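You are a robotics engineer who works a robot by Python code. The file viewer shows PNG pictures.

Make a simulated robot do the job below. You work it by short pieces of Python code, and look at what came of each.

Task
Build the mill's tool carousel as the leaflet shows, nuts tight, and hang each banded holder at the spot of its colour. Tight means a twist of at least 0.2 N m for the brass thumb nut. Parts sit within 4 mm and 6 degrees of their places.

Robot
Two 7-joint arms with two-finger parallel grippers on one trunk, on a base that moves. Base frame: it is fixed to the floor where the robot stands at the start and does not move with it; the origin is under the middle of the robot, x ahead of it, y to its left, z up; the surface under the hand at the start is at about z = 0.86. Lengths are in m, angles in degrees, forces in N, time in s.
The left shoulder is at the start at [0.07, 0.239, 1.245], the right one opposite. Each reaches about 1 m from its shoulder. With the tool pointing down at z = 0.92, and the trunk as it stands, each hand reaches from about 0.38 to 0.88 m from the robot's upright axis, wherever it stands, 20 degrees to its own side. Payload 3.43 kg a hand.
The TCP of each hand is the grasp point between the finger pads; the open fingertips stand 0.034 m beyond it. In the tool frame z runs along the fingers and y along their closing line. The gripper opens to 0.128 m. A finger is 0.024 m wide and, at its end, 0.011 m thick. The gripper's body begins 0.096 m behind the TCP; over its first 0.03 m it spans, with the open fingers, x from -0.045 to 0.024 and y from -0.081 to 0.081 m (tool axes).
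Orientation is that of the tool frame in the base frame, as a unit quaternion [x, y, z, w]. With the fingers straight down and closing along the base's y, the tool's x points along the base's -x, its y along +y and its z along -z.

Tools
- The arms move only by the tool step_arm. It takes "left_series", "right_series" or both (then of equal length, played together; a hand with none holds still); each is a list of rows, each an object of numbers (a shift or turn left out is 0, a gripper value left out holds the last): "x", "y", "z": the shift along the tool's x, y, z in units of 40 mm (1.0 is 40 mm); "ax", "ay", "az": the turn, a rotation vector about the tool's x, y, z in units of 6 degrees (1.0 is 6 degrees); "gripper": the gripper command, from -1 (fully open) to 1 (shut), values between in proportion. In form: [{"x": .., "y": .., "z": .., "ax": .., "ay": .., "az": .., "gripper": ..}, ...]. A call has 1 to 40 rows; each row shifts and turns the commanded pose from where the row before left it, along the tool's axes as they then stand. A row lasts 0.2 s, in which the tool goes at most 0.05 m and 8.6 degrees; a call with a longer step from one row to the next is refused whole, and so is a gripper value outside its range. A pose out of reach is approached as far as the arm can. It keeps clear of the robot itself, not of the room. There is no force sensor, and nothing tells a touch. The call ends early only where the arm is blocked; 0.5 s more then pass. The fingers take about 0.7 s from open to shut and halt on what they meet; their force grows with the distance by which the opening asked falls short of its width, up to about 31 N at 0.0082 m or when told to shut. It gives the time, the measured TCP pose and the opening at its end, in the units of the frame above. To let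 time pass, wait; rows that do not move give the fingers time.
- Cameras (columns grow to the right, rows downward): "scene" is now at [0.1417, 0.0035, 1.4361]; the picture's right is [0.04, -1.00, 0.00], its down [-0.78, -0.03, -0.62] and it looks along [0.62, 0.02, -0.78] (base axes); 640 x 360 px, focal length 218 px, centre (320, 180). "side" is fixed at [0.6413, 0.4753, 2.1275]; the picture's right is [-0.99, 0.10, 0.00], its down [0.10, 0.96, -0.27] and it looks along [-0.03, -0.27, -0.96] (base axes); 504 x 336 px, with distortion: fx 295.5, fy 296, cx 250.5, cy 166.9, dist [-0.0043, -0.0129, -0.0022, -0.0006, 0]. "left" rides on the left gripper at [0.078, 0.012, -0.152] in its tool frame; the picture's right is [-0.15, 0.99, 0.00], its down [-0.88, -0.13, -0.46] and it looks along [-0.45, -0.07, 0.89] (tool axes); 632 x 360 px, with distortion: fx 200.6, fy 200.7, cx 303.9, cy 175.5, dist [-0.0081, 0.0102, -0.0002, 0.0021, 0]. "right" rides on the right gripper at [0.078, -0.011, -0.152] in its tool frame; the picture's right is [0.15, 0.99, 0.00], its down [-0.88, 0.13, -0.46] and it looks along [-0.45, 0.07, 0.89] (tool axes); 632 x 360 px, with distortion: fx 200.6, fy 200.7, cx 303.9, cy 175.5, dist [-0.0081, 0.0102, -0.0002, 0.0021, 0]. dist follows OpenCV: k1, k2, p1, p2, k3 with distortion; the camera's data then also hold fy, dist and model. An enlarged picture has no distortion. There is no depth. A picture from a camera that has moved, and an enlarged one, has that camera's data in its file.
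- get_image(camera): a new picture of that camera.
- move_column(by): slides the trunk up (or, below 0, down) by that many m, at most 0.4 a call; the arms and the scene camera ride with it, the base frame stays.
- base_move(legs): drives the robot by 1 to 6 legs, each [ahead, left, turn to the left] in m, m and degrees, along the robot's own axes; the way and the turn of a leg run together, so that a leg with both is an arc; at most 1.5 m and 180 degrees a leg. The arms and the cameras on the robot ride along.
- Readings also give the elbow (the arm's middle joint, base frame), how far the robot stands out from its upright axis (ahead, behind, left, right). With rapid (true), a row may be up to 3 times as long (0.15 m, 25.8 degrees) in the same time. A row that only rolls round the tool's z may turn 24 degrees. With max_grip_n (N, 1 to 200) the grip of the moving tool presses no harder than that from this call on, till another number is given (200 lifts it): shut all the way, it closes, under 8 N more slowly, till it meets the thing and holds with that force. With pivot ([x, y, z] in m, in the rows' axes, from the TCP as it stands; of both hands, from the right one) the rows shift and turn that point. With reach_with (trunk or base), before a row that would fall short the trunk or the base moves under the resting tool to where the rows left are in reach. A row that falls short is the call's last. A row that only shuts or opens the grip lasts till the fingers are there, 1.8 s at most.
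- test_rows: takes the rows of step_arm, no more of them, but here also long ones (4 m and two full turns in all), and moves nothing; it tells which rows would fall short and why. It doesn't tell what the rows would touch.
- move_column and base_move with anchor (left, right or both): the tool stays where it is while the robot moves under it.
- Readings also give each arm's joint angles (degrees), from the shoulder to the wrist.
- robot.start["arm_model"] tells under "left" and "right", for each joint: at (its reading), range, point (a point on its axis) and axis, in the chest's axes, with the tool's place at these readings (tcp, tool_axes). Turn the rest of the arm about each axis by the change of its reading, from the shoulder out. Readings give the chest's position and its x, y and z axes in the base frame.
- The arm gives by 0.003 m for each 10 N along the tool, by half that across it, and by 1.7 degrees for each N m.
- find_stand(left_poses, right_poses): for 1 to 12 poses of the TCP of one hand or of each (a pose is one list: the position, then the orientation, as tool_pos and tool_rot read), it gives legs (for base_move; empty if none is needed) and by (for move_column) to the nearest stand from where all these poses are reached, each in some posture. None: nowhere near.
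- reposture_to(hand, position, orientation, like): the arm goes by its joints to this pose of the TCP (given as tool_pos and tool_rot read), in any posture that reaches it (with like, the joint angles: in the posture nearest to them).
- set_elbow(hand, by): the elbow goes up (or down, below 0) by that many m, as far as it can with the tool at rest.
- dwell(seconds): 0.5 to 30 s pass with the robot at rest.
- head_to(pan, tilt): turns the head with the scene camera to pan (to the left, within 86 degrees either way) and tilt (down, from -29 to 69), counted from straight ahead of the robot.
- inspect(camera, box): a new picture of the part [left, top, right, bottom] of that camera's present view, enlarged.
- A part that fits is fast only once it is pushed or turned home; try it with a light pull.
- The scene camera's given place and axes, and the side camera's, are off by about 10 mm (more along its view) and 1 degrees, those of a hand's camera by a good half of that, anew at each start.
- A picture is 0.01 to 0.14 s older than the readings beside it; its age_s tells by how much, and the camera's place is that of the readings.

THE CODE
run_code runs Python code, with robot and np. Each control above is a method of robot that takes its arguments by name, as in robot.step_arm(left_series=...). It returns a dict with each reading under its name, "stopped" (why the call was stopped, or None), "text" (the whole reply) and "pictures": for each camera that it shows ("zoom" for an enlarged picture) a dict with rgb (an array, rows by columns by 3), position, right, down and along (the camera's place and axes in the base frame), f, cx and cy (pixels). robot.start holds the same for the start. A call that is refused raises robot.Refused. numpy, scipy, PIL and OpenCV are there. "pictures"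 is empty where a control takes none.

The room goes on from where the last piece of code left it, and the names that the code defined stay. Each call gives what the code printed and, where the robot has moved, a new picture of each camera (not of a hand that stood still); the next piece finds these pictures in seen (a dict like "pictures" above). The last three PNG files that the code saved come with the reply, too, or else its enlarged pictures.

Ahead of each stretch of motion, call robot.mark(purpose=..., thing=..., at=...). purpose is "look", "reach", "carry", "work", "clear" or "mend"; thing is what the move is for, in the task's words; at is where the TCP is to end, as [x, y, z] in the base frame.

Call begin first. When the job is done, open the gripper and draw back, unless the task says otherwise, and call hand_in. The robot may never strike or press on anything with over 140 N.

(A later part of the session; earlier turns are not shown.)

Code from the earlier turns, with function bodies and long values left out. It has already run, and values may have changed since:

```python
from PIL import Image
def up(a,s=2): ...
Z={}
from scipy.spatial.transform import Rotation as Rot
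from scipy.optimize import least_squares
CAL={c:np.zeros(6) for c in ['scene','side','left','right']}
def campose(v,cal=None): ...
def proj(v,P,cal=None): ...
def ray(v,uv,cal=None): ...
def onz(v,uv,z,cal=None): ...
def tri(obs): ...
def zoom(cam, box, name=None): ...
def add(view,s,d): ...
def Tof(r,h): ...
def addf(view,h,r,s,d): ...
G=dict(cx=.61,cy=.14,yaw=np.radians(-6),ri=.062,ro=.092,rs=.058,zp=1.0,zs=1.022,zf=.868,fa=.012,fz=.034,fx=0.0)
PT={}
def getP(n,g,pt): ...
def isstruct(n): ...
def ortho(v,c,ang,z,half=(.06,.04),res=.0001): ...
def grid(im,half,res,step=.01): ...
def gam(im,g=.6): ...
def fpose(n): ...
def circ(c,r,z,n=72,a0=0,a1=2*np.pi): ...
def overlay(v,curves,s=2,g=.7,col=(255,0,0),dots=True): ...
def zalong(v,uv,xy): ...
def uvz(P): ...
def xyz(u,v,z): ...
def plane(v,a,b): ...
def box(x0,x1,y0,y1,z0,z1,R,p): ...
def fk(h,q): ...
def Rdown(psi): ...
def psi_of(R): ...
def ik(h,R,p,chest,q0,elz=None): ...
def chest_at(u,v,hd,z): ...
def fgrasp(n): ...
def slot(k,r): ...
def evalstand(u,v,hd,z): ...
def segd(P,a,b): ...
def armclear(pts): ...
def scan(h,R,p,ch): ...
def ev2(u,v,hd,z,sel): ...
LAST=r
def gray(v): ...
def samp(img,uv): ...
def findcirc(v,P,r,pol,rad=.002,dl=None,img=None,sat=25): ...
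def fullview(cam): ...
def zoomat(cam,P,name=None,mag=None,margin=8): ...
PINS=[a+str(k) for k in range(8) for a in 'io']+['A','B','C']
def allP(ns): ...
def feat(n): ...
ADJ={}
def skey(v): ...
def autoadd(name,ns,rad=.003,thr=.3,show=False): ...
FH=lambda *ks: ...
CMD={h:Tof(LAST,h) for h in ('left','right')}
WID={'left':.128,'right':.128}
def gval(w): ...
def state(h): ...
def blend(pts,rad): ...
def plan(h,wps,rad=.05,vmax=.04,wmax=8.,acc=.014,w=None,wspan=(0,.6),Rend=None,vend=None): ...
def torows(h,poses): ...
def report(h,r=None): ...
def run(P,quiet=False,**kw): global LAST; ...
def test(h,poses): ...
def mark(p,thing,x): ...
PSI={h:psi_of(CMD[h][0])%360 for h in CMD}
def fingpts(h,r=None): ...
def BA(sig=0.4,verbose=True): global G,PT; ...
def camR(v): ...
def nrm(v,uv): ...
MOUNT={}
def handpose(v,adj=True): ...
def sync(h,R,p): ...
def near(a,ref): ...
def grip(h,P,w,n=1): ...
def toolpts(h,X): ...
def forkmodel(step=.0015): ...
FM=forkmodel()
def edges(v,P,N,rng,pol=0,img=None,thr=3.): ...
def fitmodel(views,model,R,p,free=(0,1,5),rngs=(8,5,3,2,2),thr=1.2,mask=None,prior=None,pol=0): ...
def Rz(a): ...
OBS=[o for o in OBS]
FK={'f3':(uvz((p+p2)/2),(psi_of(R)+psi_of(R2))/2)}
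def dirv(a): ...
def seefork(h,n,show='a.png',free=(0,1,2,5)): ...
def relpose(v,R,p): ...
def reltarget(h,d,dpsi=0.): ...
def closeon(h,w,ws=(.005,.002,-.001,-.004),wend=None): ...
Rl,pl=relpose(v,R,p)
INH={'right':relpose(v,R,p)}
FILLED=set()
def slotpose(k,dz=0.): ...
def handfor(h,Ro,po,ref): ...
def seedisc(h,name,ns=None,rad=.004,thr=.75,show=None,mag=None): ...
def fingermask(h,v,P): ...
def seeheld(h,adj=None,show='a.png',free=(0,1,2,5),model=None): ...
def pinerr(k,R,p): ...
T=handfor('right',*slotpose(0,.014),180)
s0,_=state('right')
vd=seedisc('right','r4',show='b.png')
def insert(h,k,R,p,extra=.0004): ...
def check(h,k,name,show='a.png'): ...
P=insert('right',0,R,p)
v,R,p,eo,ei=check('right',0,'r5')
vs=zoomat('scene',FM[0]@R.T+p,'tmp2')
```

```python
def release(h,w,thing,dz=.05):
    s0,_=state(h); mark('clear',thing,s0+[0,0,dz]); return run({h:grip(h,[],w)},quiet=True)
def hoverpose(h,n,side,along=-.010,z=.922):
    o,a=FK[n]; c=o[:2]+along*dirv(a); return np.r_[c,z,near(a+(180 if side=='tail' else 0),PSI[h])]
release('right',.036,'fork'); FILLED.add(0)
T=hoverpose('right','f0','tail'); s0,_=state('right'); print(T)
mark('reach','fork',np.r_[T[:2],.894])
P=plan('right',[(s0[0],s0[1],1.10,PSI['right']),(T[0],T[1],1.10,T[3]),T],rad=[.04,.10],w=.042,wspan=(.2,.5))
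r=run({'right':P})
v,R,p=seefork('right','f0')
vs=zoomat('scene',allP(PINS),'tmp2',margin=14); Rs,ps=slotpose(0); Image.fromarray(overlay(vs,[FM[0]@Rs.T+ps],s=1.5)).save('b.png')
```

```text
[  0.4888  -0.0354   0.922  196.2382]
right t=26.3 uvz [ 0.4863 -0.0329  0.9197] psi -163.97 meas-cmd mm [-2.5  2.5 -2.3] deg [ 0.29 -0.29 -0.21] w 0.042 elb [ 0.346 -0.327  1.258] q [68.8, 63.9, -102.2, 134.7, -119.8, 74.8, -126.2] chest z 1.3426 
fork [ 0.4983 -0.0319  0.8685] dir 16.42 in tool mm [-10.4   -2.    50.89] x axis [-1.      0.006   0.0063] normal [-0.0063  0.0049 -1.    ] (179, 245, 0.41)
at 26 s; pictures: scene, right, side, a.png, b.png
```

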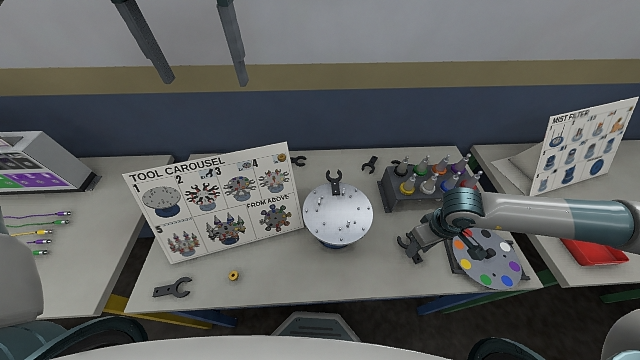

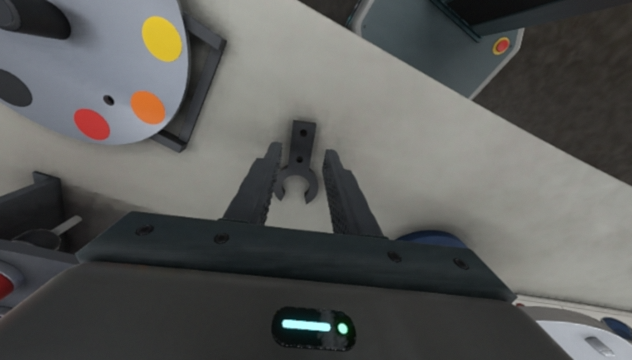

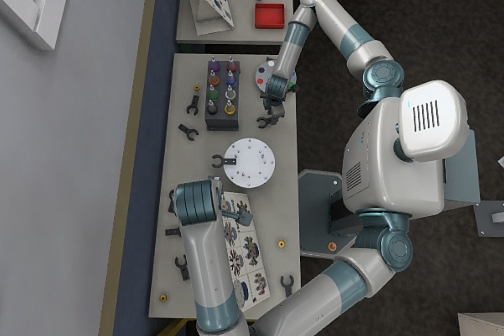

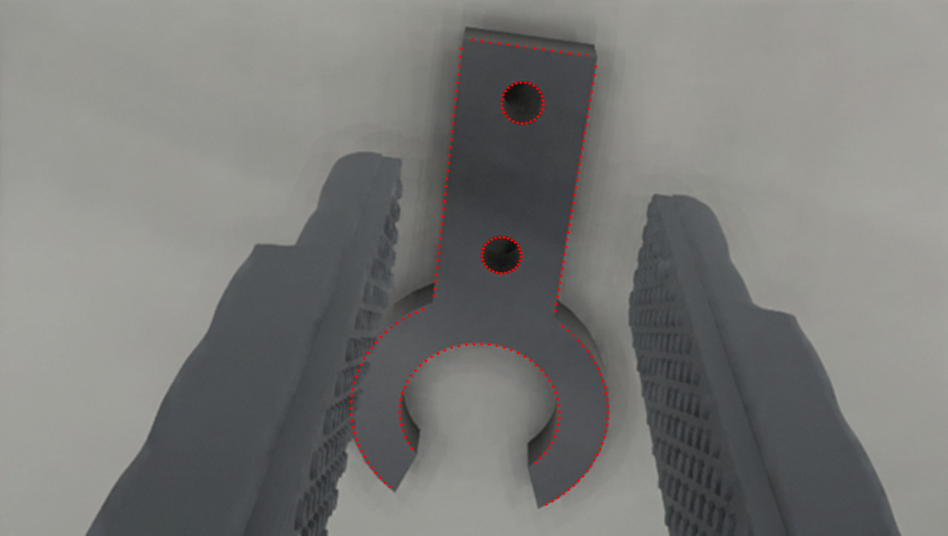

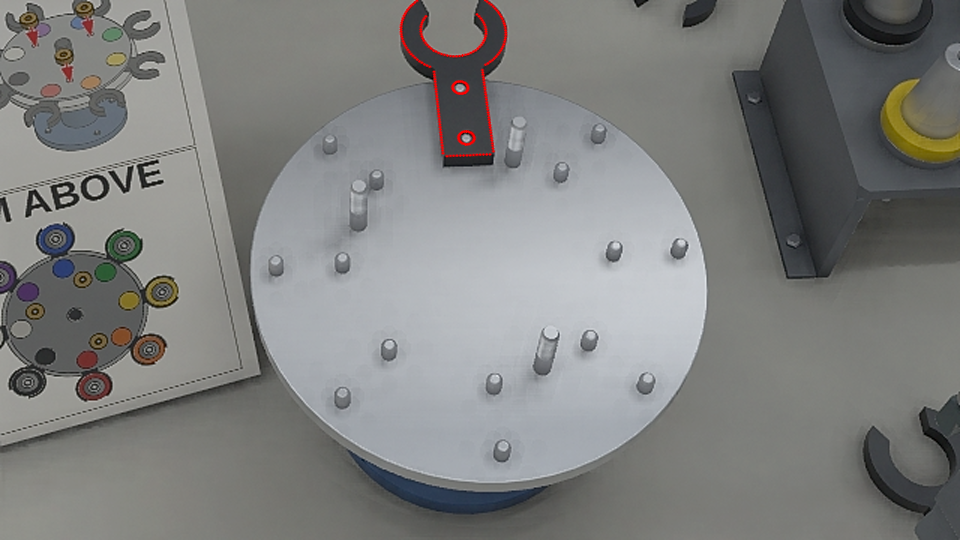

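```python
def pickfork(h,n,v,R,p,side,along=-.010):
    sync(h,*handpose(v)); a=psi_of(R); o=uvz(p); c=o[:2]+along*dirv(a)
    T=np.r_[c,o[2]+.0262,near(a+(180 if side=='tail' else 0),PSI[h])]
    run({h:plan(h,[T],vmax=.015,acc=.008)})
    v,R,p=seefork(h,n,show=None); Rl,pl=relpose(v,R,p)
    if not(abs(pl[1])<.003 and .0245<pl[2]<.028): print('NOT CLOSED'); return False
    r=run({h:closeon(h,.024,ws=(.012,.006,.002,-.002))},quiet=True); print('width',r[h+'_gripper_width'])
    pl[1]=0; INH[h]=(Rl,pl); v,R,p=seeheld(h)
    return .021<r[h+'_gripper_width']<.0245
def carryfork(h,k,zc=1.075,rad=(.08,.03),via=None,ref=None):
    T=handfor(h,*slotpose(k,.015),PSI[h] if ref is None else ref); s0,_=state(h)
    mark('carry','fork',T-[0,0,.015,0])
    wps=[(s0[0],s0[1],zc,PSI[h])]+(via or [])+[(T[0],T[1],zc if not via else 1.075,T[3]),T]
    P=plan(h,wps,rad=list(rad),vmax=.035,vend=.008); return P
if pickfork('right','f0',v,R,p,'tail'):
    r=run({'right':carryfork('right',1,rad=(.06,.03))})
    v,R,p,eo,ei=check('right',1,'r6')
```

```text
right t=27.5 uvz [ 0.4885 -0.035   0.8951] psi -163.63 meas-cmd mm [-0.1 -0.3  0.4] deg [-0.09  0.45 -0.04] w 0.042 elb [ 0.349 -0.325  1.248] q [66.6, 62.7, -103.0, 131.8, -121.5, 73.3, -127.2] chest z 1.3426 
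fork [ 0.4987 -0.0331  0.868 ] dir 16.27 in tool mm [-9.87  0.73 26.97] x axis [-1.     -0.0031 -0.007 ] normal [ 0.007  0.002 -1.   ] (155, 231, 0.37)
width 0.0229
held [ 0.4978 -0.0328  0.8681] dir 16.51 in tool mm [-10.49   0.12  26.95] x axis [-1.     -0.0019 -0.007 ] normal [ 0.007  0.002 -1.   ] (113, 132, 0.32)
right t=34.2 uvz [0.6453 0.2636 1.0371] psi -135.21 meas-cmd mm [-0.1 -0.9 -1.7] deg [-0.1  -0.05 -0.28] w 0.0229 elb [ 0.589 -0.068  1.3  ] q [84.5, 16.6, -94.1, 109.0, -97.1, 86.5, -137.9] chest z 1.3437 
disc: 7 of 16 pins, rms 0.16 px adj [-0.01  0.03  0.04] [-0.9 -1.6 -0.6]
held [0.6537 0.2702 1.0103] dir 45.01 in tool mm [-10.53   0.19  26.98] x axis [-1.      0.0006 -0.007 ] normal [ 0.007  0.002 -1.   ] (74, 127, 0.44)
to go mm: outer [ -0.92   1.7  -13.43] inner [ -0.94   1.73 -13.23] turn -0.06
at 34 s; pictures: scene, right, side, a.png
```

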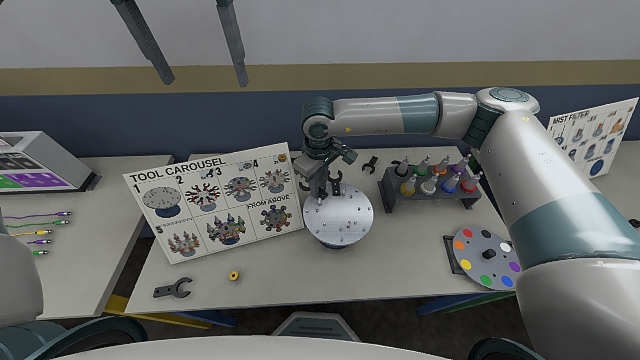

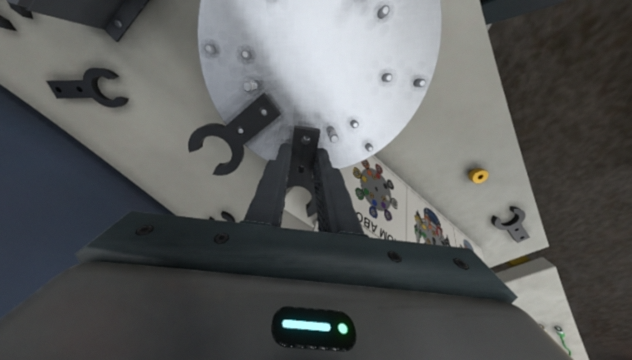

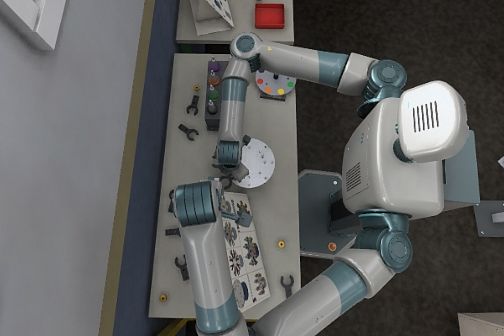

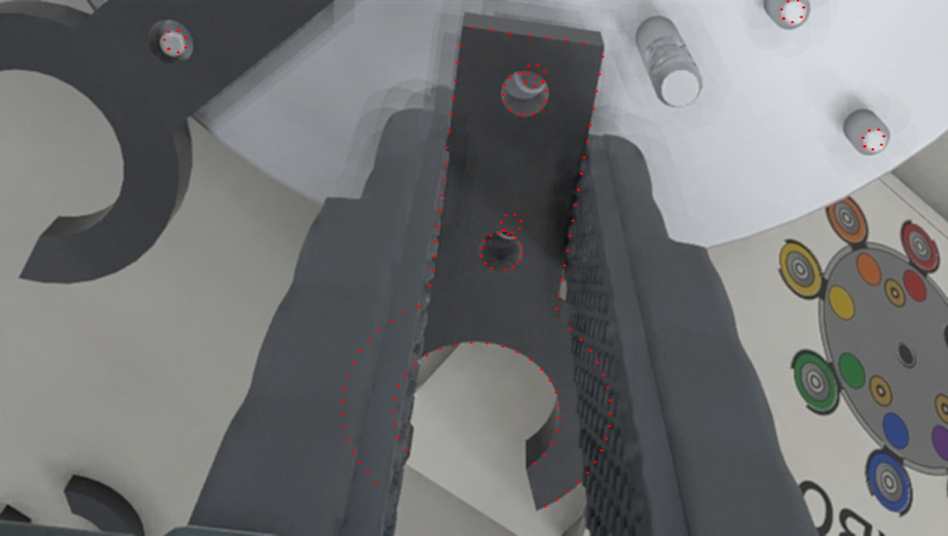

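```python
def moveobj(h,R,p,Rs,ps,**kw):
    """shift and turn the held thing from its seen pose (R,p) to (Rs,ps), by yaw only"""
    da=(psi_of(Rs)-psi_of(R)+180)%360-180
    Rl,pl=INH[h]; hp=p-R@Rl.T@pl
    Rr=Rot.from_euler('z',np.radians(da)).as_matrix(); d=uvz(ps+Rr@(hp-p)-hp); s0,_=state(h)
    keep=Rot.from_matrix(Rdown(PSI[h]).T@CMD[h][0]).as_rotvec()
    return plan(h,[np.r_[s0+d,PSI[h]+da]],Rend=keep,**{**dict(vmax=.004,wmax=2,acc=.004),**kw})
NV=[10]
def check(h,k,show='a.png'):
    NV[0]+=1
    vd=seedisc(h,'%s%d'%(h[0],NV[0]),ns=[n for n in PINS if n[1:]!=str(k)],thr=.7); v,R,p=seeheld(h,vd['adj']); eo,ei=pinerr(k,R,p)
    if show: Image.fromarray(overlay(v,[(FM[0]@R.T+p)[::2]]+[circ(getP(n,G,PT),.002,G['zp'],8) for n in PINS[:16]],s=1.5)).save(show)
    return v,R,p,eo,ei
def seatfork(h,k,R,p,eo,ei):
    err=lambda: max(np.linalg.norm(eo[:2]),np.linalg.norm(ei[:2]))
    for it in range(2):
        if err()>.0009:
            run({h:moveobj(h,R,p,*slotpose(k,.0105))},quiet=True); v,R,p,eo,ei=check(h,k,None)
    if err()>.0012: print('not lined up'); return False
    run({h:insert(h,k,R,p,extra=.0006)},quiet=True); v,R,p,eo,ei=check(h,k)
    return abs(eo[2])<.0016 and err()<.0012
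ok=seatfork('right',1,R,p,eo,ei); print(ok)
```

```text
disc: 11 of 17 pins, rms 0.24 px adj [-0.02 -0.02  0.15] [ 0.7 -0.9 -2. ]
held [0.6528 0.2723 1.0072] dir 44.96 in tool mm [-10.55   0.14  27.07] x axis [-1.     -0.0002 -0.007 ] normal [ 0.007  0.002 -1.   ] (86, 132, 0.39)
to go mm: outer [ -0.11  -0.32 -10.28] inner [ -0.11  -0.32 -10.15] turn -0.00
disc: 9 of 17 pins, rms 0.24 px adj [-0.03  0.01  0.07] [ 0.3 -0.8 -0.2]
held [0.6524 0.2723 0.9972] dir 45.01 in tool mm [-10.54   0.16  27.02] x axis [-1.      0.0003 -0.007 ] normal [ 0.007  0.002 -1.   ] (97, 130, 0.41)
to go mm: outer [ 0.33 -0.31 -0.26] inner [ 0.3  -0.29 -0.02] turn -0.06
True
at 36 s; pictures: scene, right, side, a.png
```

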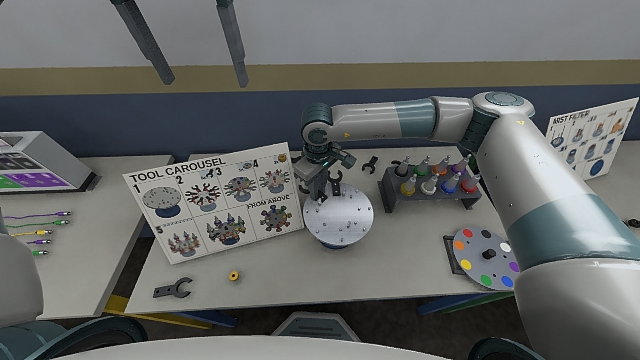

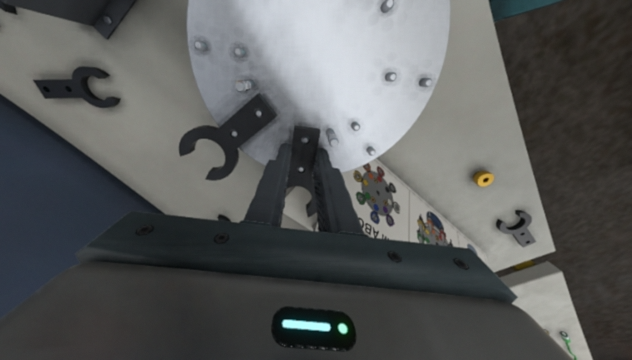

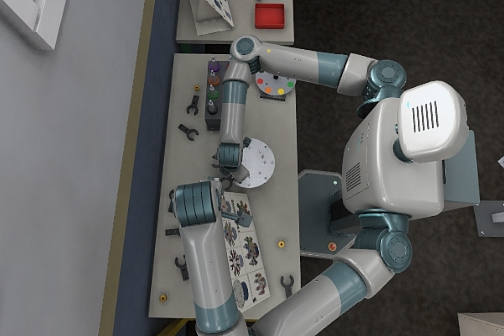

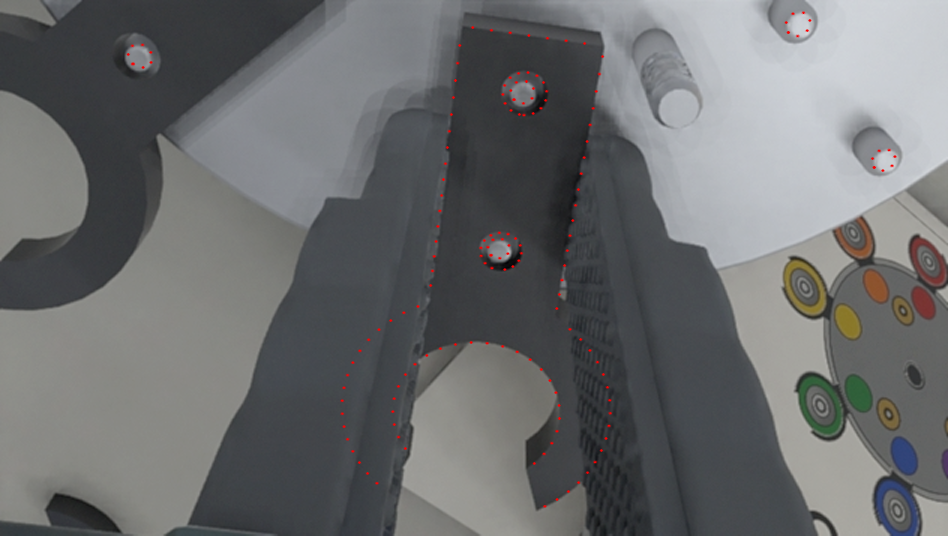

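```python
release('right',.036,'fork'); FILLED.add(1)
T=hoverpose('right','f2','ring'); s0,_=state('right'); print(T)
mark('reach','fork',np.r_[T[:2],.894])
P=plan('right',[(s0[0],s0[1],1.10,PSI['right']),(T[0],T[1],1.10,T[3]),T],rad=[.04,.08],w=.042,wspan=(.2,.5))
t_=robot.test_rows(right_series=torows('right',P)); print(t_['text'])
if 'every row' in t_['text']:
    r=run({'right':P})
    v,R,p=seefork('right','f2')
```

```text
[  0.8878   0.0163   0.922  145.3518]
every row is in reach
right t=41.1 uvz [0.8879 0.0162 0.9195] psi 145.50 meas-cmd mm [ 0.  -0.1 -2.5] deg [-0.2   0.17  0.15] w 0.0418 elb [ 0.572 -0.093  1.242] q [75.8, 19.7, -91.4, 49.2, -96.4, 76.5, -120.9] chest z 1.3432 
fork [0.8779 0.0215 0.8687] dir 145.35 in tool mm [11.82  1.34 51.87] x axis [ 1.      0.0028 -0.0016] normal [-0.0016 -0.0015 -1.    ] (179, 251, 0.39)
at 41 s; pictures: scene, right, side, a.png
```

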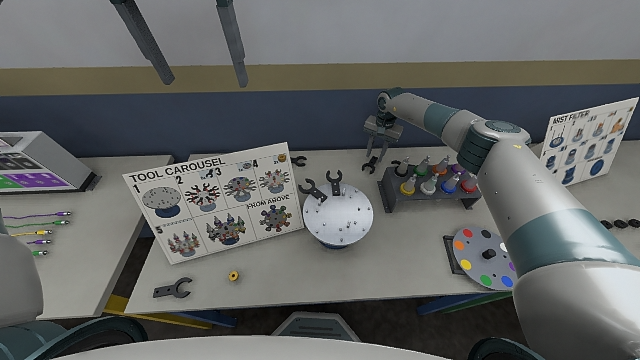

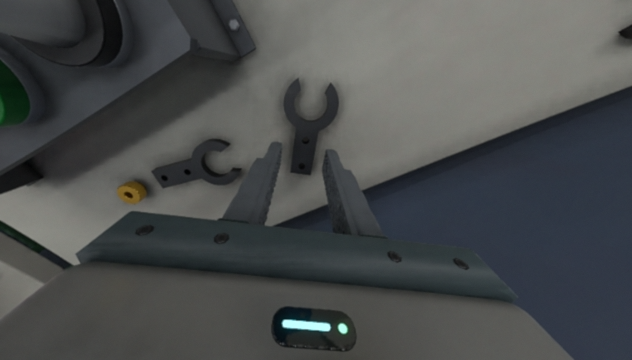

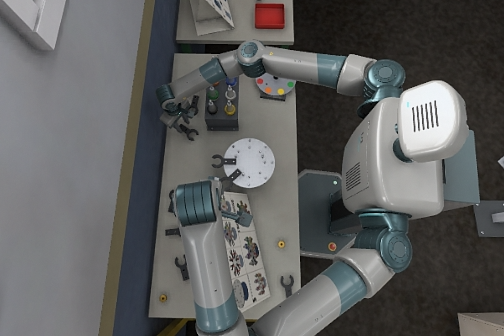

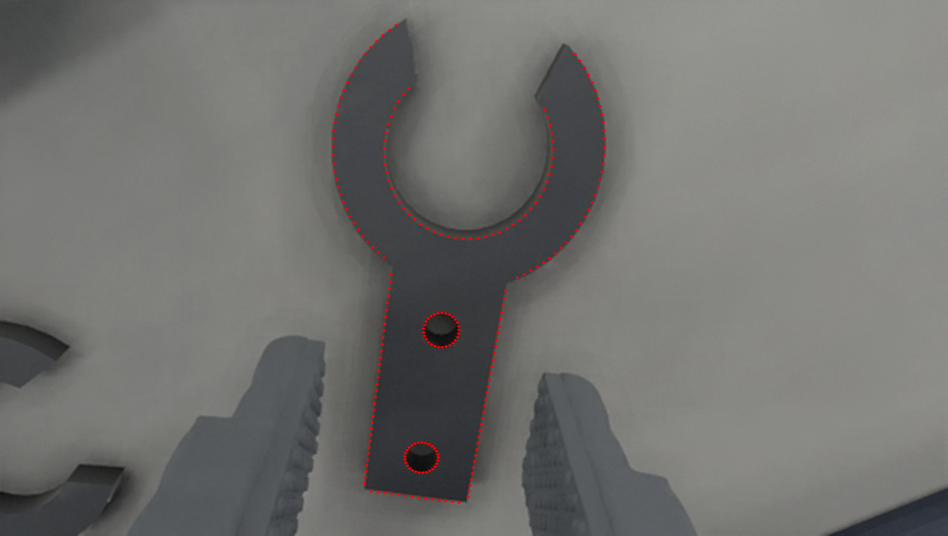

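```python
if pickfork('right','f2',v,R,p,'ring'):
    r=run({'right':carryfork('right',3,rad=(.09,.03))})
    v,R,p,eo,ei=check('right',3)
```

```text
right t=43.1 uvz [0.8879 0.018  0.896 ] psi 145.50 meas-cmd mm [1.7 2.2 1.1] deg [-0.2   0.17  0.15] w 0.0418 elb [ 0.569 -0.078  1.229] q [73.9, 18.1, -91.6, 46.2, -96.9, 74.5, -122.1] chest z 1.3432 
fork [0.8794 0.0216 0.8691] dir 145.34 in tool mm [ 9.82 -1.   25.63] x axis [ 1.      0.0022 -0.0013] normal [-0.0013 -0.0004 -1.    ] (157, 238, 0.47)
width 0.023
held [0.878  0.0233 0.87  ] dir 145.33 in tool mm [ 9.79 -0.19 25.33] x axis [ 1.     -0.0049 -0.0013] normal [-0.0013 -0.0004 -1.    ] (151, 202, 0.37)
right t=49.8 uvz [0.5324 0.2684 1.0393] psi 134.62 meas-cmd mm [2.5 3.2 2.1] deg [-0.14  0.29 -0.06] w 0.023 elb [ 0.588 -0.064  1.29 ] q [83.2, 15.6, -94.9, 127.3, -99.2, 88.8, -28.4] chest z 1.3408 
disc: 2 of 5 pins, rms 0.03 px adj [ 0.04 -0.01 -0.02] [ 0.2  0.8 -0.7]
held [0.5251 0.2753 1.0125] dir 134.69 in tool mm [ 9.81 -0.23 25.2 ] x axis [ 1.     -0.0016 -0.0013] normal [-0.0013 -0.0004 -1.    ] (146, 194, 0.36)
to go mm: outer [ -2.21  -3.27 -15.61] inner [ -2.12  -3.17 -15.52] turn 0.27
at 50 s; pictures: scene, right, side, a.png
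```

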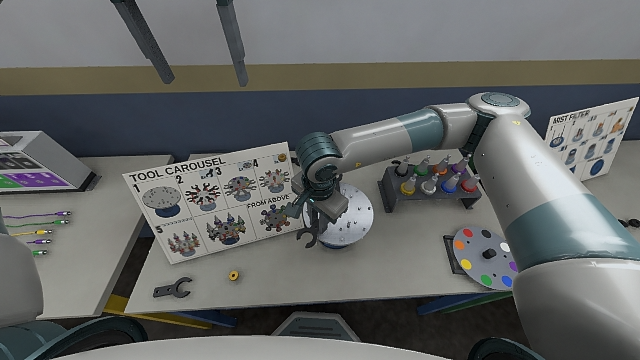

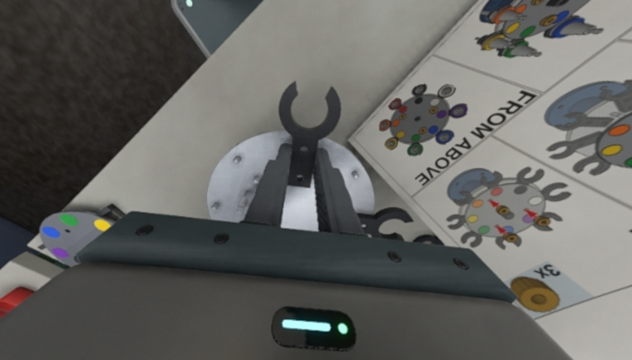

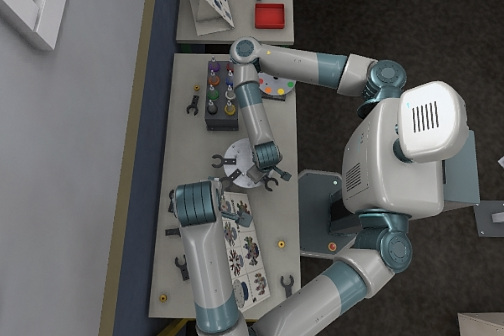

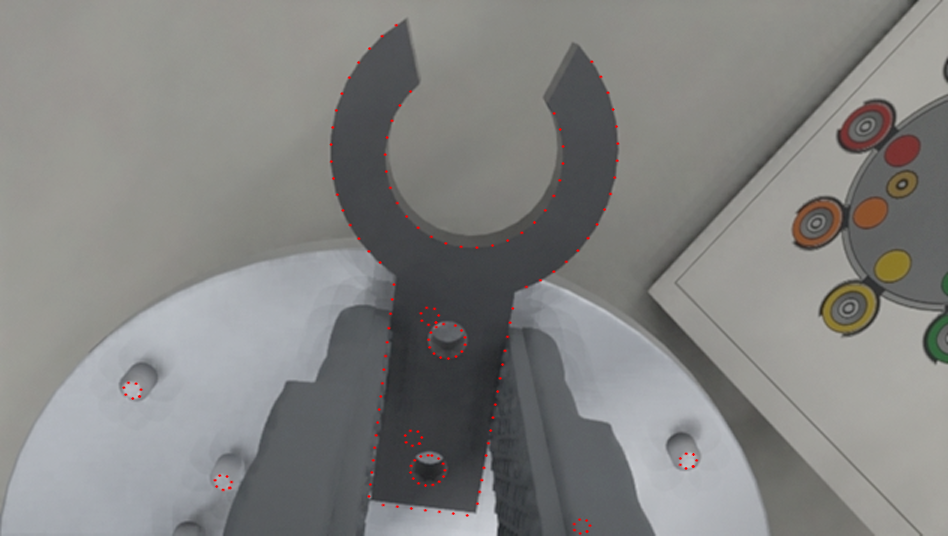

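```python
def rimfit(v):
    t=np.linspace(0,2*np.pi,180,endpoint=False); N=np.c_[np.cos(t),np.sin(t),0*t]; C=np.array([G['cx'],G['cy'],G['zp']-.008])
    e,nn,ok=edges(v,C+.103*N,N,5,pol=-np.ones(len(t)),thr=3); Q=onz(v,e,C[2]); rr=np.linalg.norm(Q-C,axis=1)[ok]
    return np.median(rr),np.percentile(rr,[20,80]),ok.sum()
for k in ['r_disc2','l_disc2','s_disc2','r4','r5']: print(k,rimfit(Z[k]))
def seedisc(h,name,ns=None,rad=.004,thr=.6,show=None,mag=None,rim=True):
    ns=ns or PINS
    fv=fullview(h); ok=fingermask(h,fv,allP(ns)); uv=proj(fv,allP(ns)); ok&=(uv[:,1]>3)&(uv[:,1]<357)&(uv[:,0]>3)&(uv[:,0]<629)
    ns=[n for n,k in zip(ns,ok) if k]
    v=zoomat(h,allP(ns),name,margin=14,mag=mag); got=[]
    for n in ns:
        P=getP(n,G,PT); uv=proj(v,P)
        if not(8<uv[0]<624 and 8<uv[1]<349): continue
        c,s=findcirc(v,P,*feat(n),rad)
        if s>thr: got.append((n,proj(v,c),c-P,s))
    D=np.array([g[2] for g in got]); sc=np.array([g[3] for g in got]); med=D[np.argmax([(sc*(np.linalg.norm(D-d,axis=1)<.0008)).sum() for d in D])]
    got=[g for g in got if np.linalg.norm(g[2]-med)<.0012]
    P=allP([g[0] for g in got]); UV=np.array([g[1] for g in got])
    t=np.linspace(0,2*np.pi,120,endpoint=False); N=np.c_[np.cos(t),np.sin(t),0*t]; RP=np.array([G['cx'],G['cy'],G['zp']-.008])+RDISC*N; E=None
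    def res(x):
        v['adj']=x; o=[(proj(v,P)-UV).ravel()/.35,x[:3]/np.radians(.1),x[3:]/.001]
        if E is not None: o.append(((proj(v,RP)-E[0])*E[1]).sum(1)[E[2]]/.8)
        return np.concatenate(o)
    s=least_squares(res,np.zeros(6),x_scale=.001,loss='soft_l1'); res(s.x)
    if rim:
        e,nn,ok=edges(v,RP,N,3,pol=-np.ones(len(t)),thr=4); ok&=fingermask(h,v,RP); E=(e,nn,ok)
        s=least_squares(res,s.x,x_scale=.001,loss='cauchy')
    e=res(s.x)[:2*len(P)]*.35
    print('disc:',len(got),'of',len(ns),'pins, rms %.2f px'%np.sqrt(np.mean(e**2)),'rim pts',E[2].sum() if rim else 0,'adj',np.degrees(s.x[:3]).round(2),(s.x[3:]*1e3).round(1))
    if len(got)>5:
        for g in got: OBS.append((name,g[0],g[1]))
        ADJ[skey(v)]=s.x
    if show: Image.fromarray(overlay(v,[circ(getP(g[0],G,PT),feat(g[0])[0],getP(g[0],G,PT)[2],12) for g in got]+[RP],s=1.5)).save(show)
    return v
RDISC=float(np.mean([rimfit(Z[k])[0] for k in ['r_disc2','l_disc2','r4']]))
vd=seedisc('right','r12b',ns=[n for n in PINS if n[1:]!='3'],show='b.png')
sv=INH['right']
for free in [(0,1,5),(0,1,2,5),(0,1,2,3,4,5)]:
    INH['right']=sv; v,R,p=seeheld('right',vd['adj'],free=free); pinerr(3,R,p)
Image.fromarray(overlay(v,[(FM[0]@R.T+p)]+[circ(getP(n,G,PT),.002,G['zp'],8) for n in PINS[:16]],s=2)).save('a.png')
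```

```text
r_disc2 (np.float64(0.10339727722909173), array([0.1033, 0.1036]), np.int64(180))
l_disc2 (np.float64(0.10335353071292426), array([0.1032, 0.1037]), np.int64(180))
s_disc2 (np.float64(0.10338170266570912), array([0.103, 0.104]), np.int64(180))
r4 (np.float64(0.103421925013519), array([0.1032, 0.1036]), np.int64(96))
r5 (np.float64(0.10342839339970857), array([0.1033, 0.1036]), np.int64(91))
disc: 5 of 12 pins, rms 0.58 px rim pts 40 adj [ 0.01 -0.01 -0.01] [ 0.1  0.9 -0.3]
held [0.525  0.2754 1.0129] dir 134.69 in tool mm [ 9.81 -0.22 25.2 ] x axis [ 1.     -0.0014 -0.0013] normal [-0.0013 -0.0004 -1.    ] (147, 196, 0.35)
to go mm: outer [ -2.1   -3.32 -16.  ] inner [ -2.    -3.22 -15.92] turn 0.27
held [0.5249 0.2754 1.0129] dir 134.69 in tool mm [ 9.82 -0.22 25.18] x axis [ 1.     -0.0014 -0.0013] normal [-0.0013 -0.0004 -1.    ] (146, 197, 0.34)
to go mm: outer [ -2.09  -3.32 -16.02] inner [ -1.99  -3.22 -15.94] turn 0.27
held [0.525  0.2753 1.0124] dir 134.65 in tool mm [ 9.77 -0.26 25.66] x axis [ 0.9997 -0.0009 -0.0242] normal [-0.0242 -0.0025 -0.9997] (163, 204, 0.32)
to go mm: outer [ -2.09  -3.25 -15.55] inner [ -1.97  -3.15 -14.77] turn 0.30
at 50 s; pictures: b.png, a.png
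```

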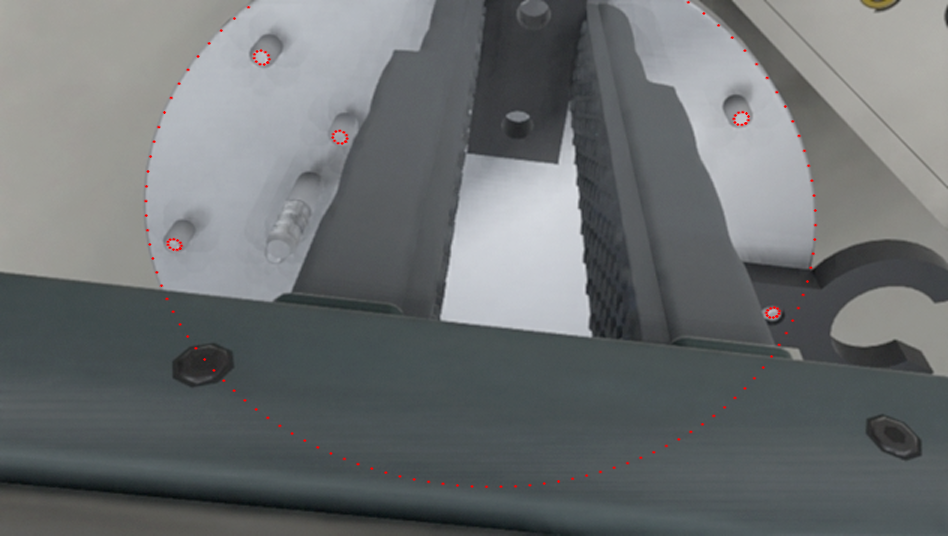

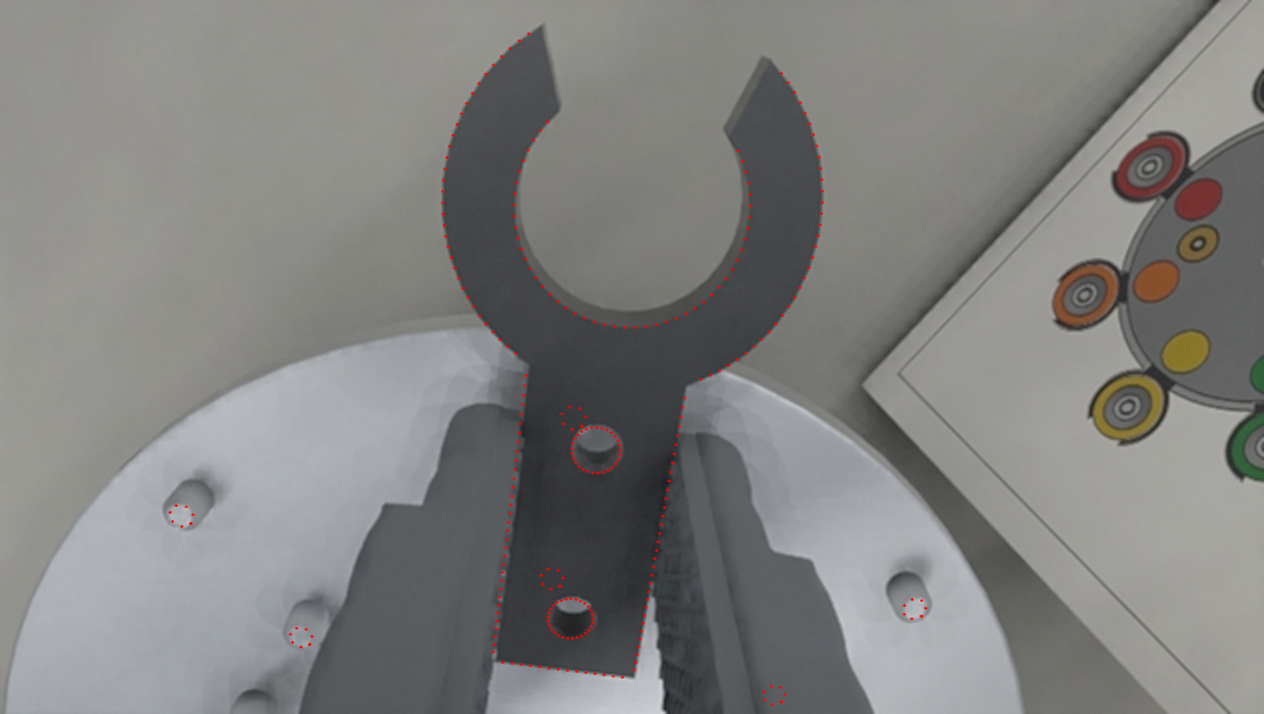

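```python
INH['right']=sv
def check(h,k,show='a.png'):
    NV[0]+=1
    vd=seedisc(h,'%s%d'%(h[0],NV[0]),ns=[n for n in PINS if n[1:]!=str(k)]); v,R,p=seeheld(h,vd['adj']); eo,ei=pinerr(k,R,p)
    if show: Image.fromarray(overlay(v,[(FM[0]@R.T+p)[::2]]+[circ(getP(n,G,PT),.002,G['zp'],8) for n in PINS[:16]],s=1.5)).save(show)
    return v,R,p,eo,ei
v,R,p=seeheld('right',vd['adj']); eo,ei=pinerr(3,R,p)
ok=seatfork('right',3,R,p,eo,ei); print(ok)
```

```text
held [0.525  0.2754 1.013 ] dir 134.68 in tool mm [ 9.81 -0.22 25.12] x axis [ 1.     -0.0013 -0.0013] normal [-0.0013 -0.0004 -1.    ] (147, 196, 0.32)
to go mm: outer [ -2.09  -3.32 -16.08] inner [ -1.99  -3.22 -15.99] turn 0.27
disc: 4 of 11 pins, rms 0.97 px rim pts 39 adj [ 0.05 -0.01 -0.02] [-0.4  0.7 -0.4]
held [0.5231 0.2716 1.007 ] dir 134.52 in tool mm [ 9.81 -0.24 25.12] x axis [ 1.     -0.0005 -0.0013] normal [-0.0013 -0.0004 -1.    ] (141, 196, 0.36)
to go mm: outer [ -0.23   0.45 -10.15] inner [ -0.06   0.61 -10.04] turn 0.44
disc: 3 of 11 pins, rms 0.54 px rim pts 45 adj [ 0.05  0.01 -0.  ] [ 0.2 -0.2 -0.3]
held [0.5224 0.2717 0.9988] dir 135.19 in tool mm [ 9.78 -0.14 25.71] x axis [ 1.     -0.002  -0.0013] normal [-0.0013 -0.0004 -1.    ] (134, 205, 0.47)
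to go mm: outer [ 0.49  0.32 -1.89] inner [ 0.41  0.23 -1.78] turn -0.24
False
at 52 s; pictures: scene, right, side, a.png
```

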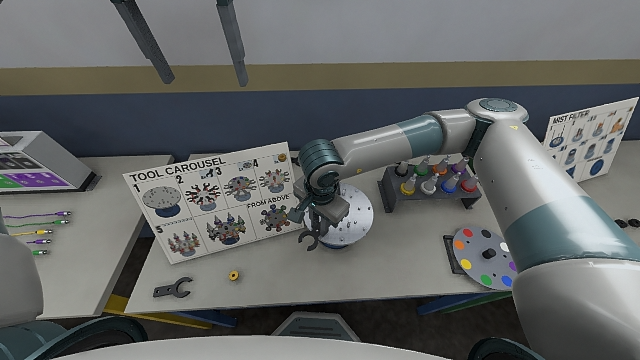

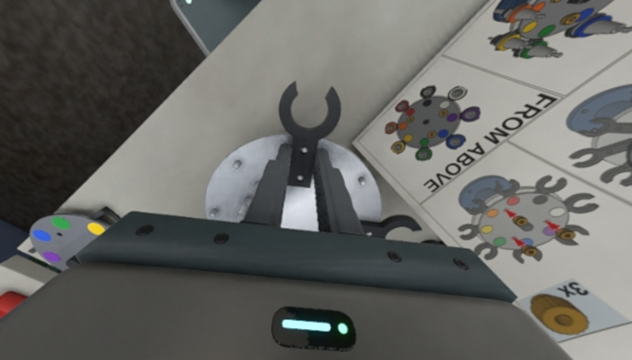

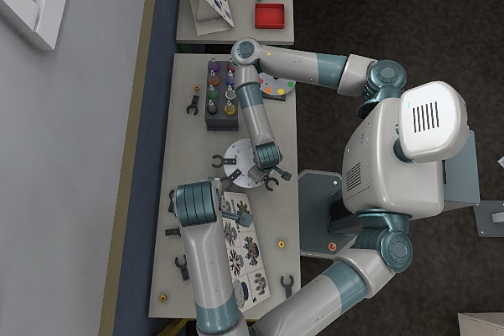

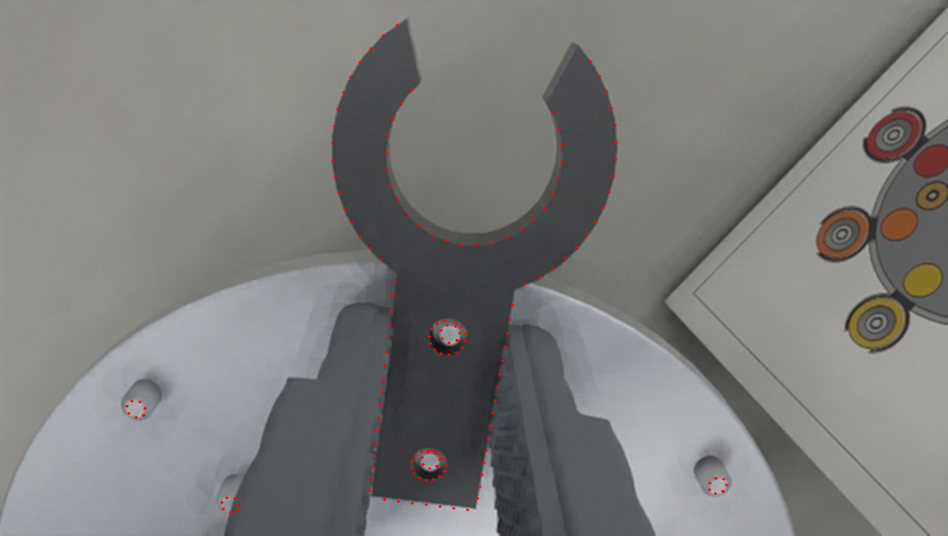

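```python
release('right',.036,'fork'); FILLED.add(3)
T=hoverpose('right','f1','ring'); s0,_=state('right'); print(T)
mark('reach','fork',np.r_[T[:2],.894])
P=plan('right',[(s0[0],s0[1],1.115,PSI['right']),(T[0],T[1],1.115,T[3]),T],rad=[.05,.06],w=.042,wspan=(.2,.5))
t_=robot.test_rows(right_series=torows('right',P)); print(t_['text'])
def discview(name='b.png',cam='scene',s=1.5):
    vs=zoomat(cam,circ((G['cx'],G['cy']),.155,G['zp']),'tmp2',margin=2); seedisc_static(vs)
    cur=[]
    for k in sorted(FILLED):
        Rs,ps=slotpose(k); R,p,q=fitmodel([vs],FM,Rs,ps,rngs=(4,3,2)); cur.append((FM[0]@Rs.T+ps)[::2])
        print('slot',k,'off mm',(Rs.T@(p-ps)*1e3).round(1)[:2],'turn %.1f'%((psi_of(R)-psi_of(Rs)+180)%360-180),q)
    Image.fromarray(overlay(vs,cur,s=s)).save(name)
def seedisc_static(v):
    got=[(n,)+findcirc(v,getP(n,G,PT),*feat(n),.003) for n in PINS]; D=np.array([c-getP(n,G,PT) for n,c,s in got if s>.7])
    v['adj']=np.r_[0,0,0,-np.median(D,0)]
if 'every row' in t_['text']:
    r=run({'right':P})
    v,R,p=seefork('right','f1'); discview()
```

```text
[ 0.8507 -0.1256  0.922  78.8643]
every row is in reach
right t=58.0 uvz [ 0.8525 -0.1245  0.9224] psi 78.85 meas-cmd mm [1.7 1.1 0.4] deg [-0.16  0.17 -0.01] w 0.042 elb [ 0.527 -0.181  1.246] q [74.9, 33.1, -89.9, 54.1, -95.8, 76.0, -63.0] chest z 1.3432 
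fork [ 0.8521 -0.1156  0.8692] dir 78.74 in tool mm [ 8.88 -1.09 52.83] x axis [ 1.     -0.0005 -0.0054] normal [-0.0054 -0.0018 -1.    ] (163, 229, 0.34)
slot 0 off mm [ 0.6 -0.5] turn -0.1 (187, 246, 0.34)
slot 1 off mm [-0.1 -0.3] turn -0.1 (214, 247, 0.26)
slot 3 off mm [-0.2  0.2] turn 0.4 (222, 251, 0.25)
at 58 s; pictures: scene, right, side, a.png, b.png
```

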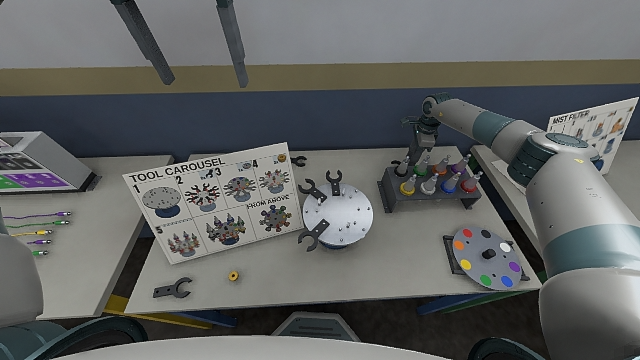

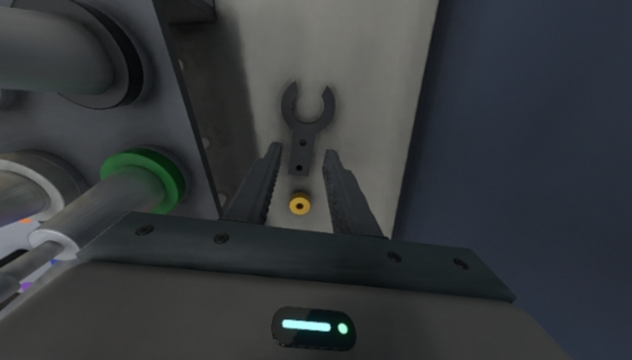

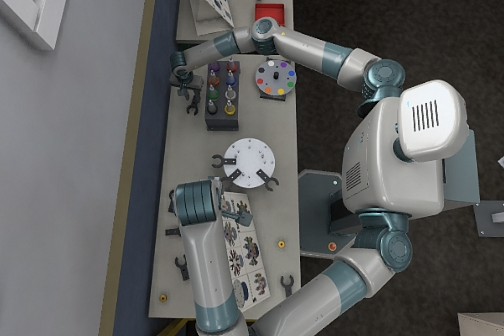

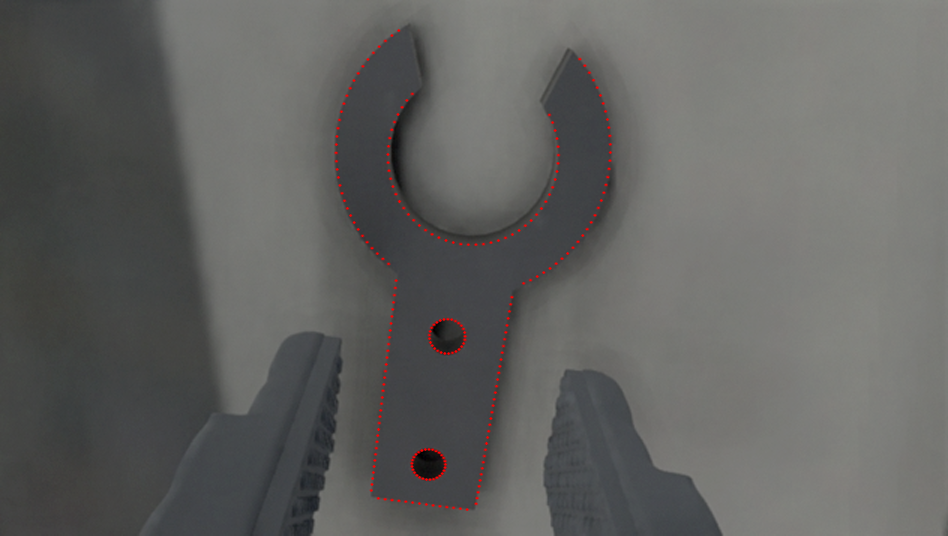

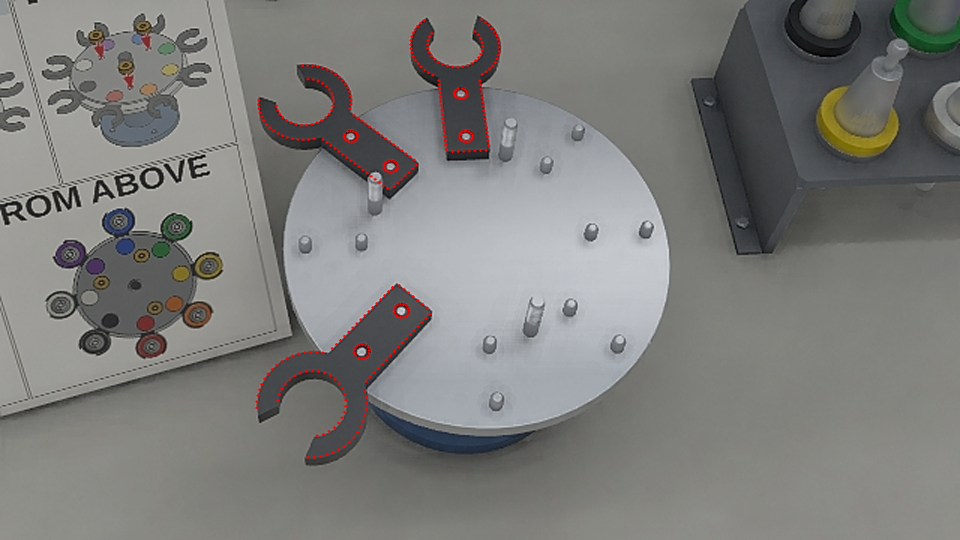

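```python
def seatfork(h,k,R,p,eo,ei):
    err=lambda: max(np.linalg.norm(eo[:2]),np.linalg.norm(ei[:2]))
    for it in range(2):
        if err()>.0009:
            run({h:moveobj(h,R,p,*slotpose(k,.0108))},quiet=True); v,R,p,eo,ei=check(h,k,None)
    if err()>.0012: print('not lined up'); return False
    run({h:insert(h,k,R,p,extra=.0006)},quiet=True); v,R,p,eo,ei=check(h,k)
    return abs(eo[2])<.0022 and err()<.0012
if pickfork('right','f1',v,R,p,'ring'):
    r=run({'right':carryfork('right',2,zc=1.105,rad=(.06,.05))})
    v,R,p,eo,ei=check('right',2)
```

```text
right t=59.2 uvz [ 0.8495 -0.126   0.8965] psi 78.85 meas-cmd mm [-0.7 -0.6  1.1] deg [0.41 0.23 0.11] w 0.042 elb [ 0.523 -0.174  1.234] q [72.8, 32.1, -89.7, 51.3, -95.7, 73.9, -64.9] chest z 1.3432 
fork [ 0.8516 -0.1156  0.8685] dir 78.74 in tool mm [10.35  0.19 27.95] x axis [1.     0.0002 0.0063] normal [ 0.0063 -0.0044 -1.    ] (159, 209, 0.3)
width 0.0227
held [ 0.8513 -0.1164  0.8691] dir 78.69 in tool mm [10.17  0.04 27.31] x axis [1.     0.0028 0.0063] normal [ 0.0063 -0.0044 -1.    ] (131, 183, 0.36)
right t=67.3 uvz [0.5871 0.2891 1.0422] psi 90.03 meas-cmd mm [-0.7  0.4  3. ] deg [ 0.08  0.09 -0.09] w 0.0227 elb [ 0.595 -0.048  1.291] q [83.5, 13.6, -93.1, 116.9, -97.9, 88.6, 7.7] chest z 1.3407 
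disc: 5 of 9 pins, rms 0.46 px rim pts 31 adj [-0.06  0.28  0.  ] [ 1.9 -0.  -0.1]
held [0.5885 0.3002 1.0148] dir 89.57 in tool mm [10.14 -0.17 26.2 ] x axis [1.     0.0062 0.0063] normal [ 0.0063 -0.0044 -1.    ] (137, 182, 0.35)
to go mm: outer [ -0.66  -1.33 -17.87] inner [ -0.46  -1.33 -18.06] turn 0.39
at 67 s; pictures: scene, right, side, a.png
```

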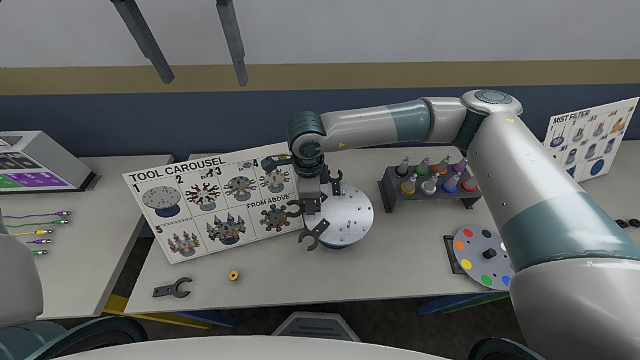

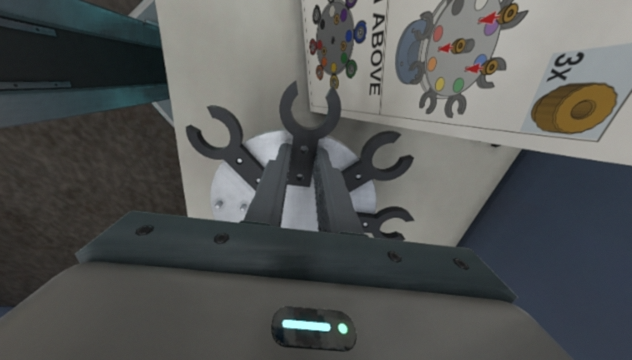

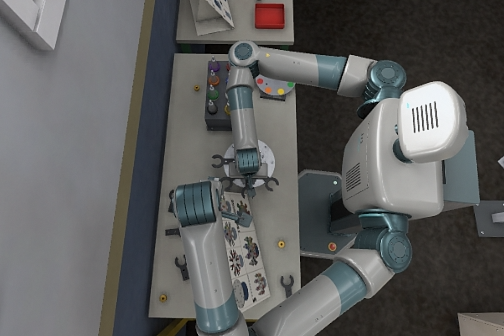

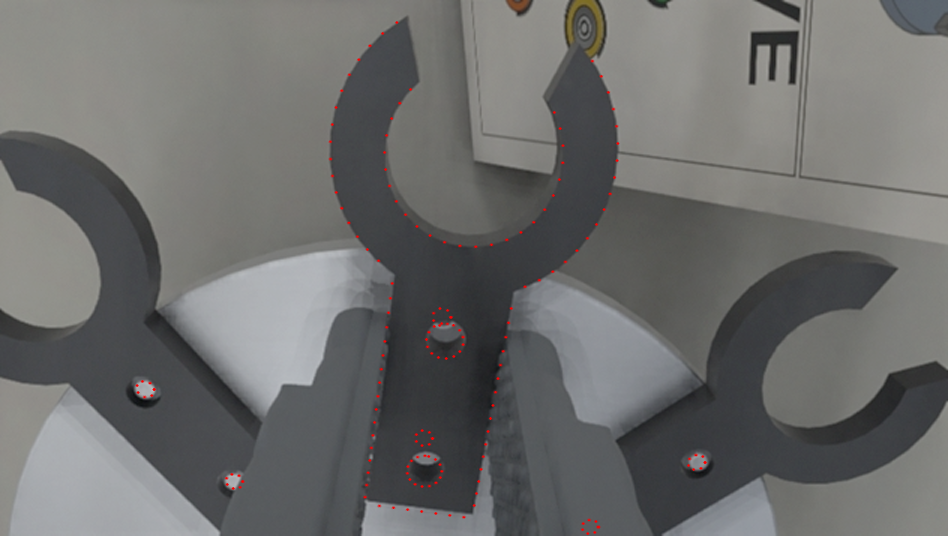

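```python
def check(h,k,show='a.png'):
    NV[0]+=1
    vd=seedisc(h,'%s%d'%(h[0],NV[0]),ns=[n for n in PINS if n[1:]!=str(k)]); v,R,p=seeheld(h,vd['adj'],free=(0,1,2,4,5)); eo,ei=pinerr(k,R,p)
    if show: Image.fromarray(overlay(v,[(FM[0]@R.T+p)[::2]]+[circ(getP(n,G,PT),.002,G['zp'],8) for n in PINS[:16]],s=1.5)).save(show)
    return v,R,p,eo,ei
v,R,p,eo,ei=check('right',2,'b.png')
ok=seatfork('right',2,R,p,eo,ei); print(ok)
```

```text
disc: 5 of 9 pins, rms 0.46 px rim pts 31 adj [-0.06  0.25  0.01] [ 1.7 -0.  -0.1]
held [0.5885 0.3002 1.014 ] dir 89.72 in tool mm [10.09 -0.09 26.96] x axis [ 0.9999  0.0036 -0.0167] normal [-0.0167 -0.0045 -0.9999] (154, 198, 0.34)
to go mm: outer [ -0.7   -1.28 -17.11] inner [ -0.58  -1.29 -16.61] turn 0.24
disc: 3 of 9 pins, rms 0.36 px rim pts 30 adj [-0.01 -0.01 -0.17] [ 2.4  0.4 -0.5]
held [0.5874 0.2984 1.0082] dir 89.61 in tool mm [10.07 -0.07 26.91] x axis [ 0.9998  0.0029 -0.0175] normal [-0.0174 -0.0045 -0.9998] (152, 197, 0.34)
to go mm: outer [  0.41   0.54 -11.28] inner [  0.59   0.53 -10.72] turn 0.34
disc: 3 of 9 pins, rms 0.33 px rim pts 32 adj [ 0.03 -0.02 -0.11] [ 1.3  0.7 -0.4]
held [0.5878 0.299  0.9991] dir 90.25 in tool mm [10.12 -0.02 26.88] x axis [ 0.9999  0.0022 -0.0152] normal [-0.0152 -0.0045 -0.9999] (166, 200, 0.29)
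to go mm: outer [-0.03 -0.11 -2.17] inner [-0.18 -0.11 -1.52] turn -0.30
True
at 69 s; pictures: scene, right, side, b.png, a.png
```

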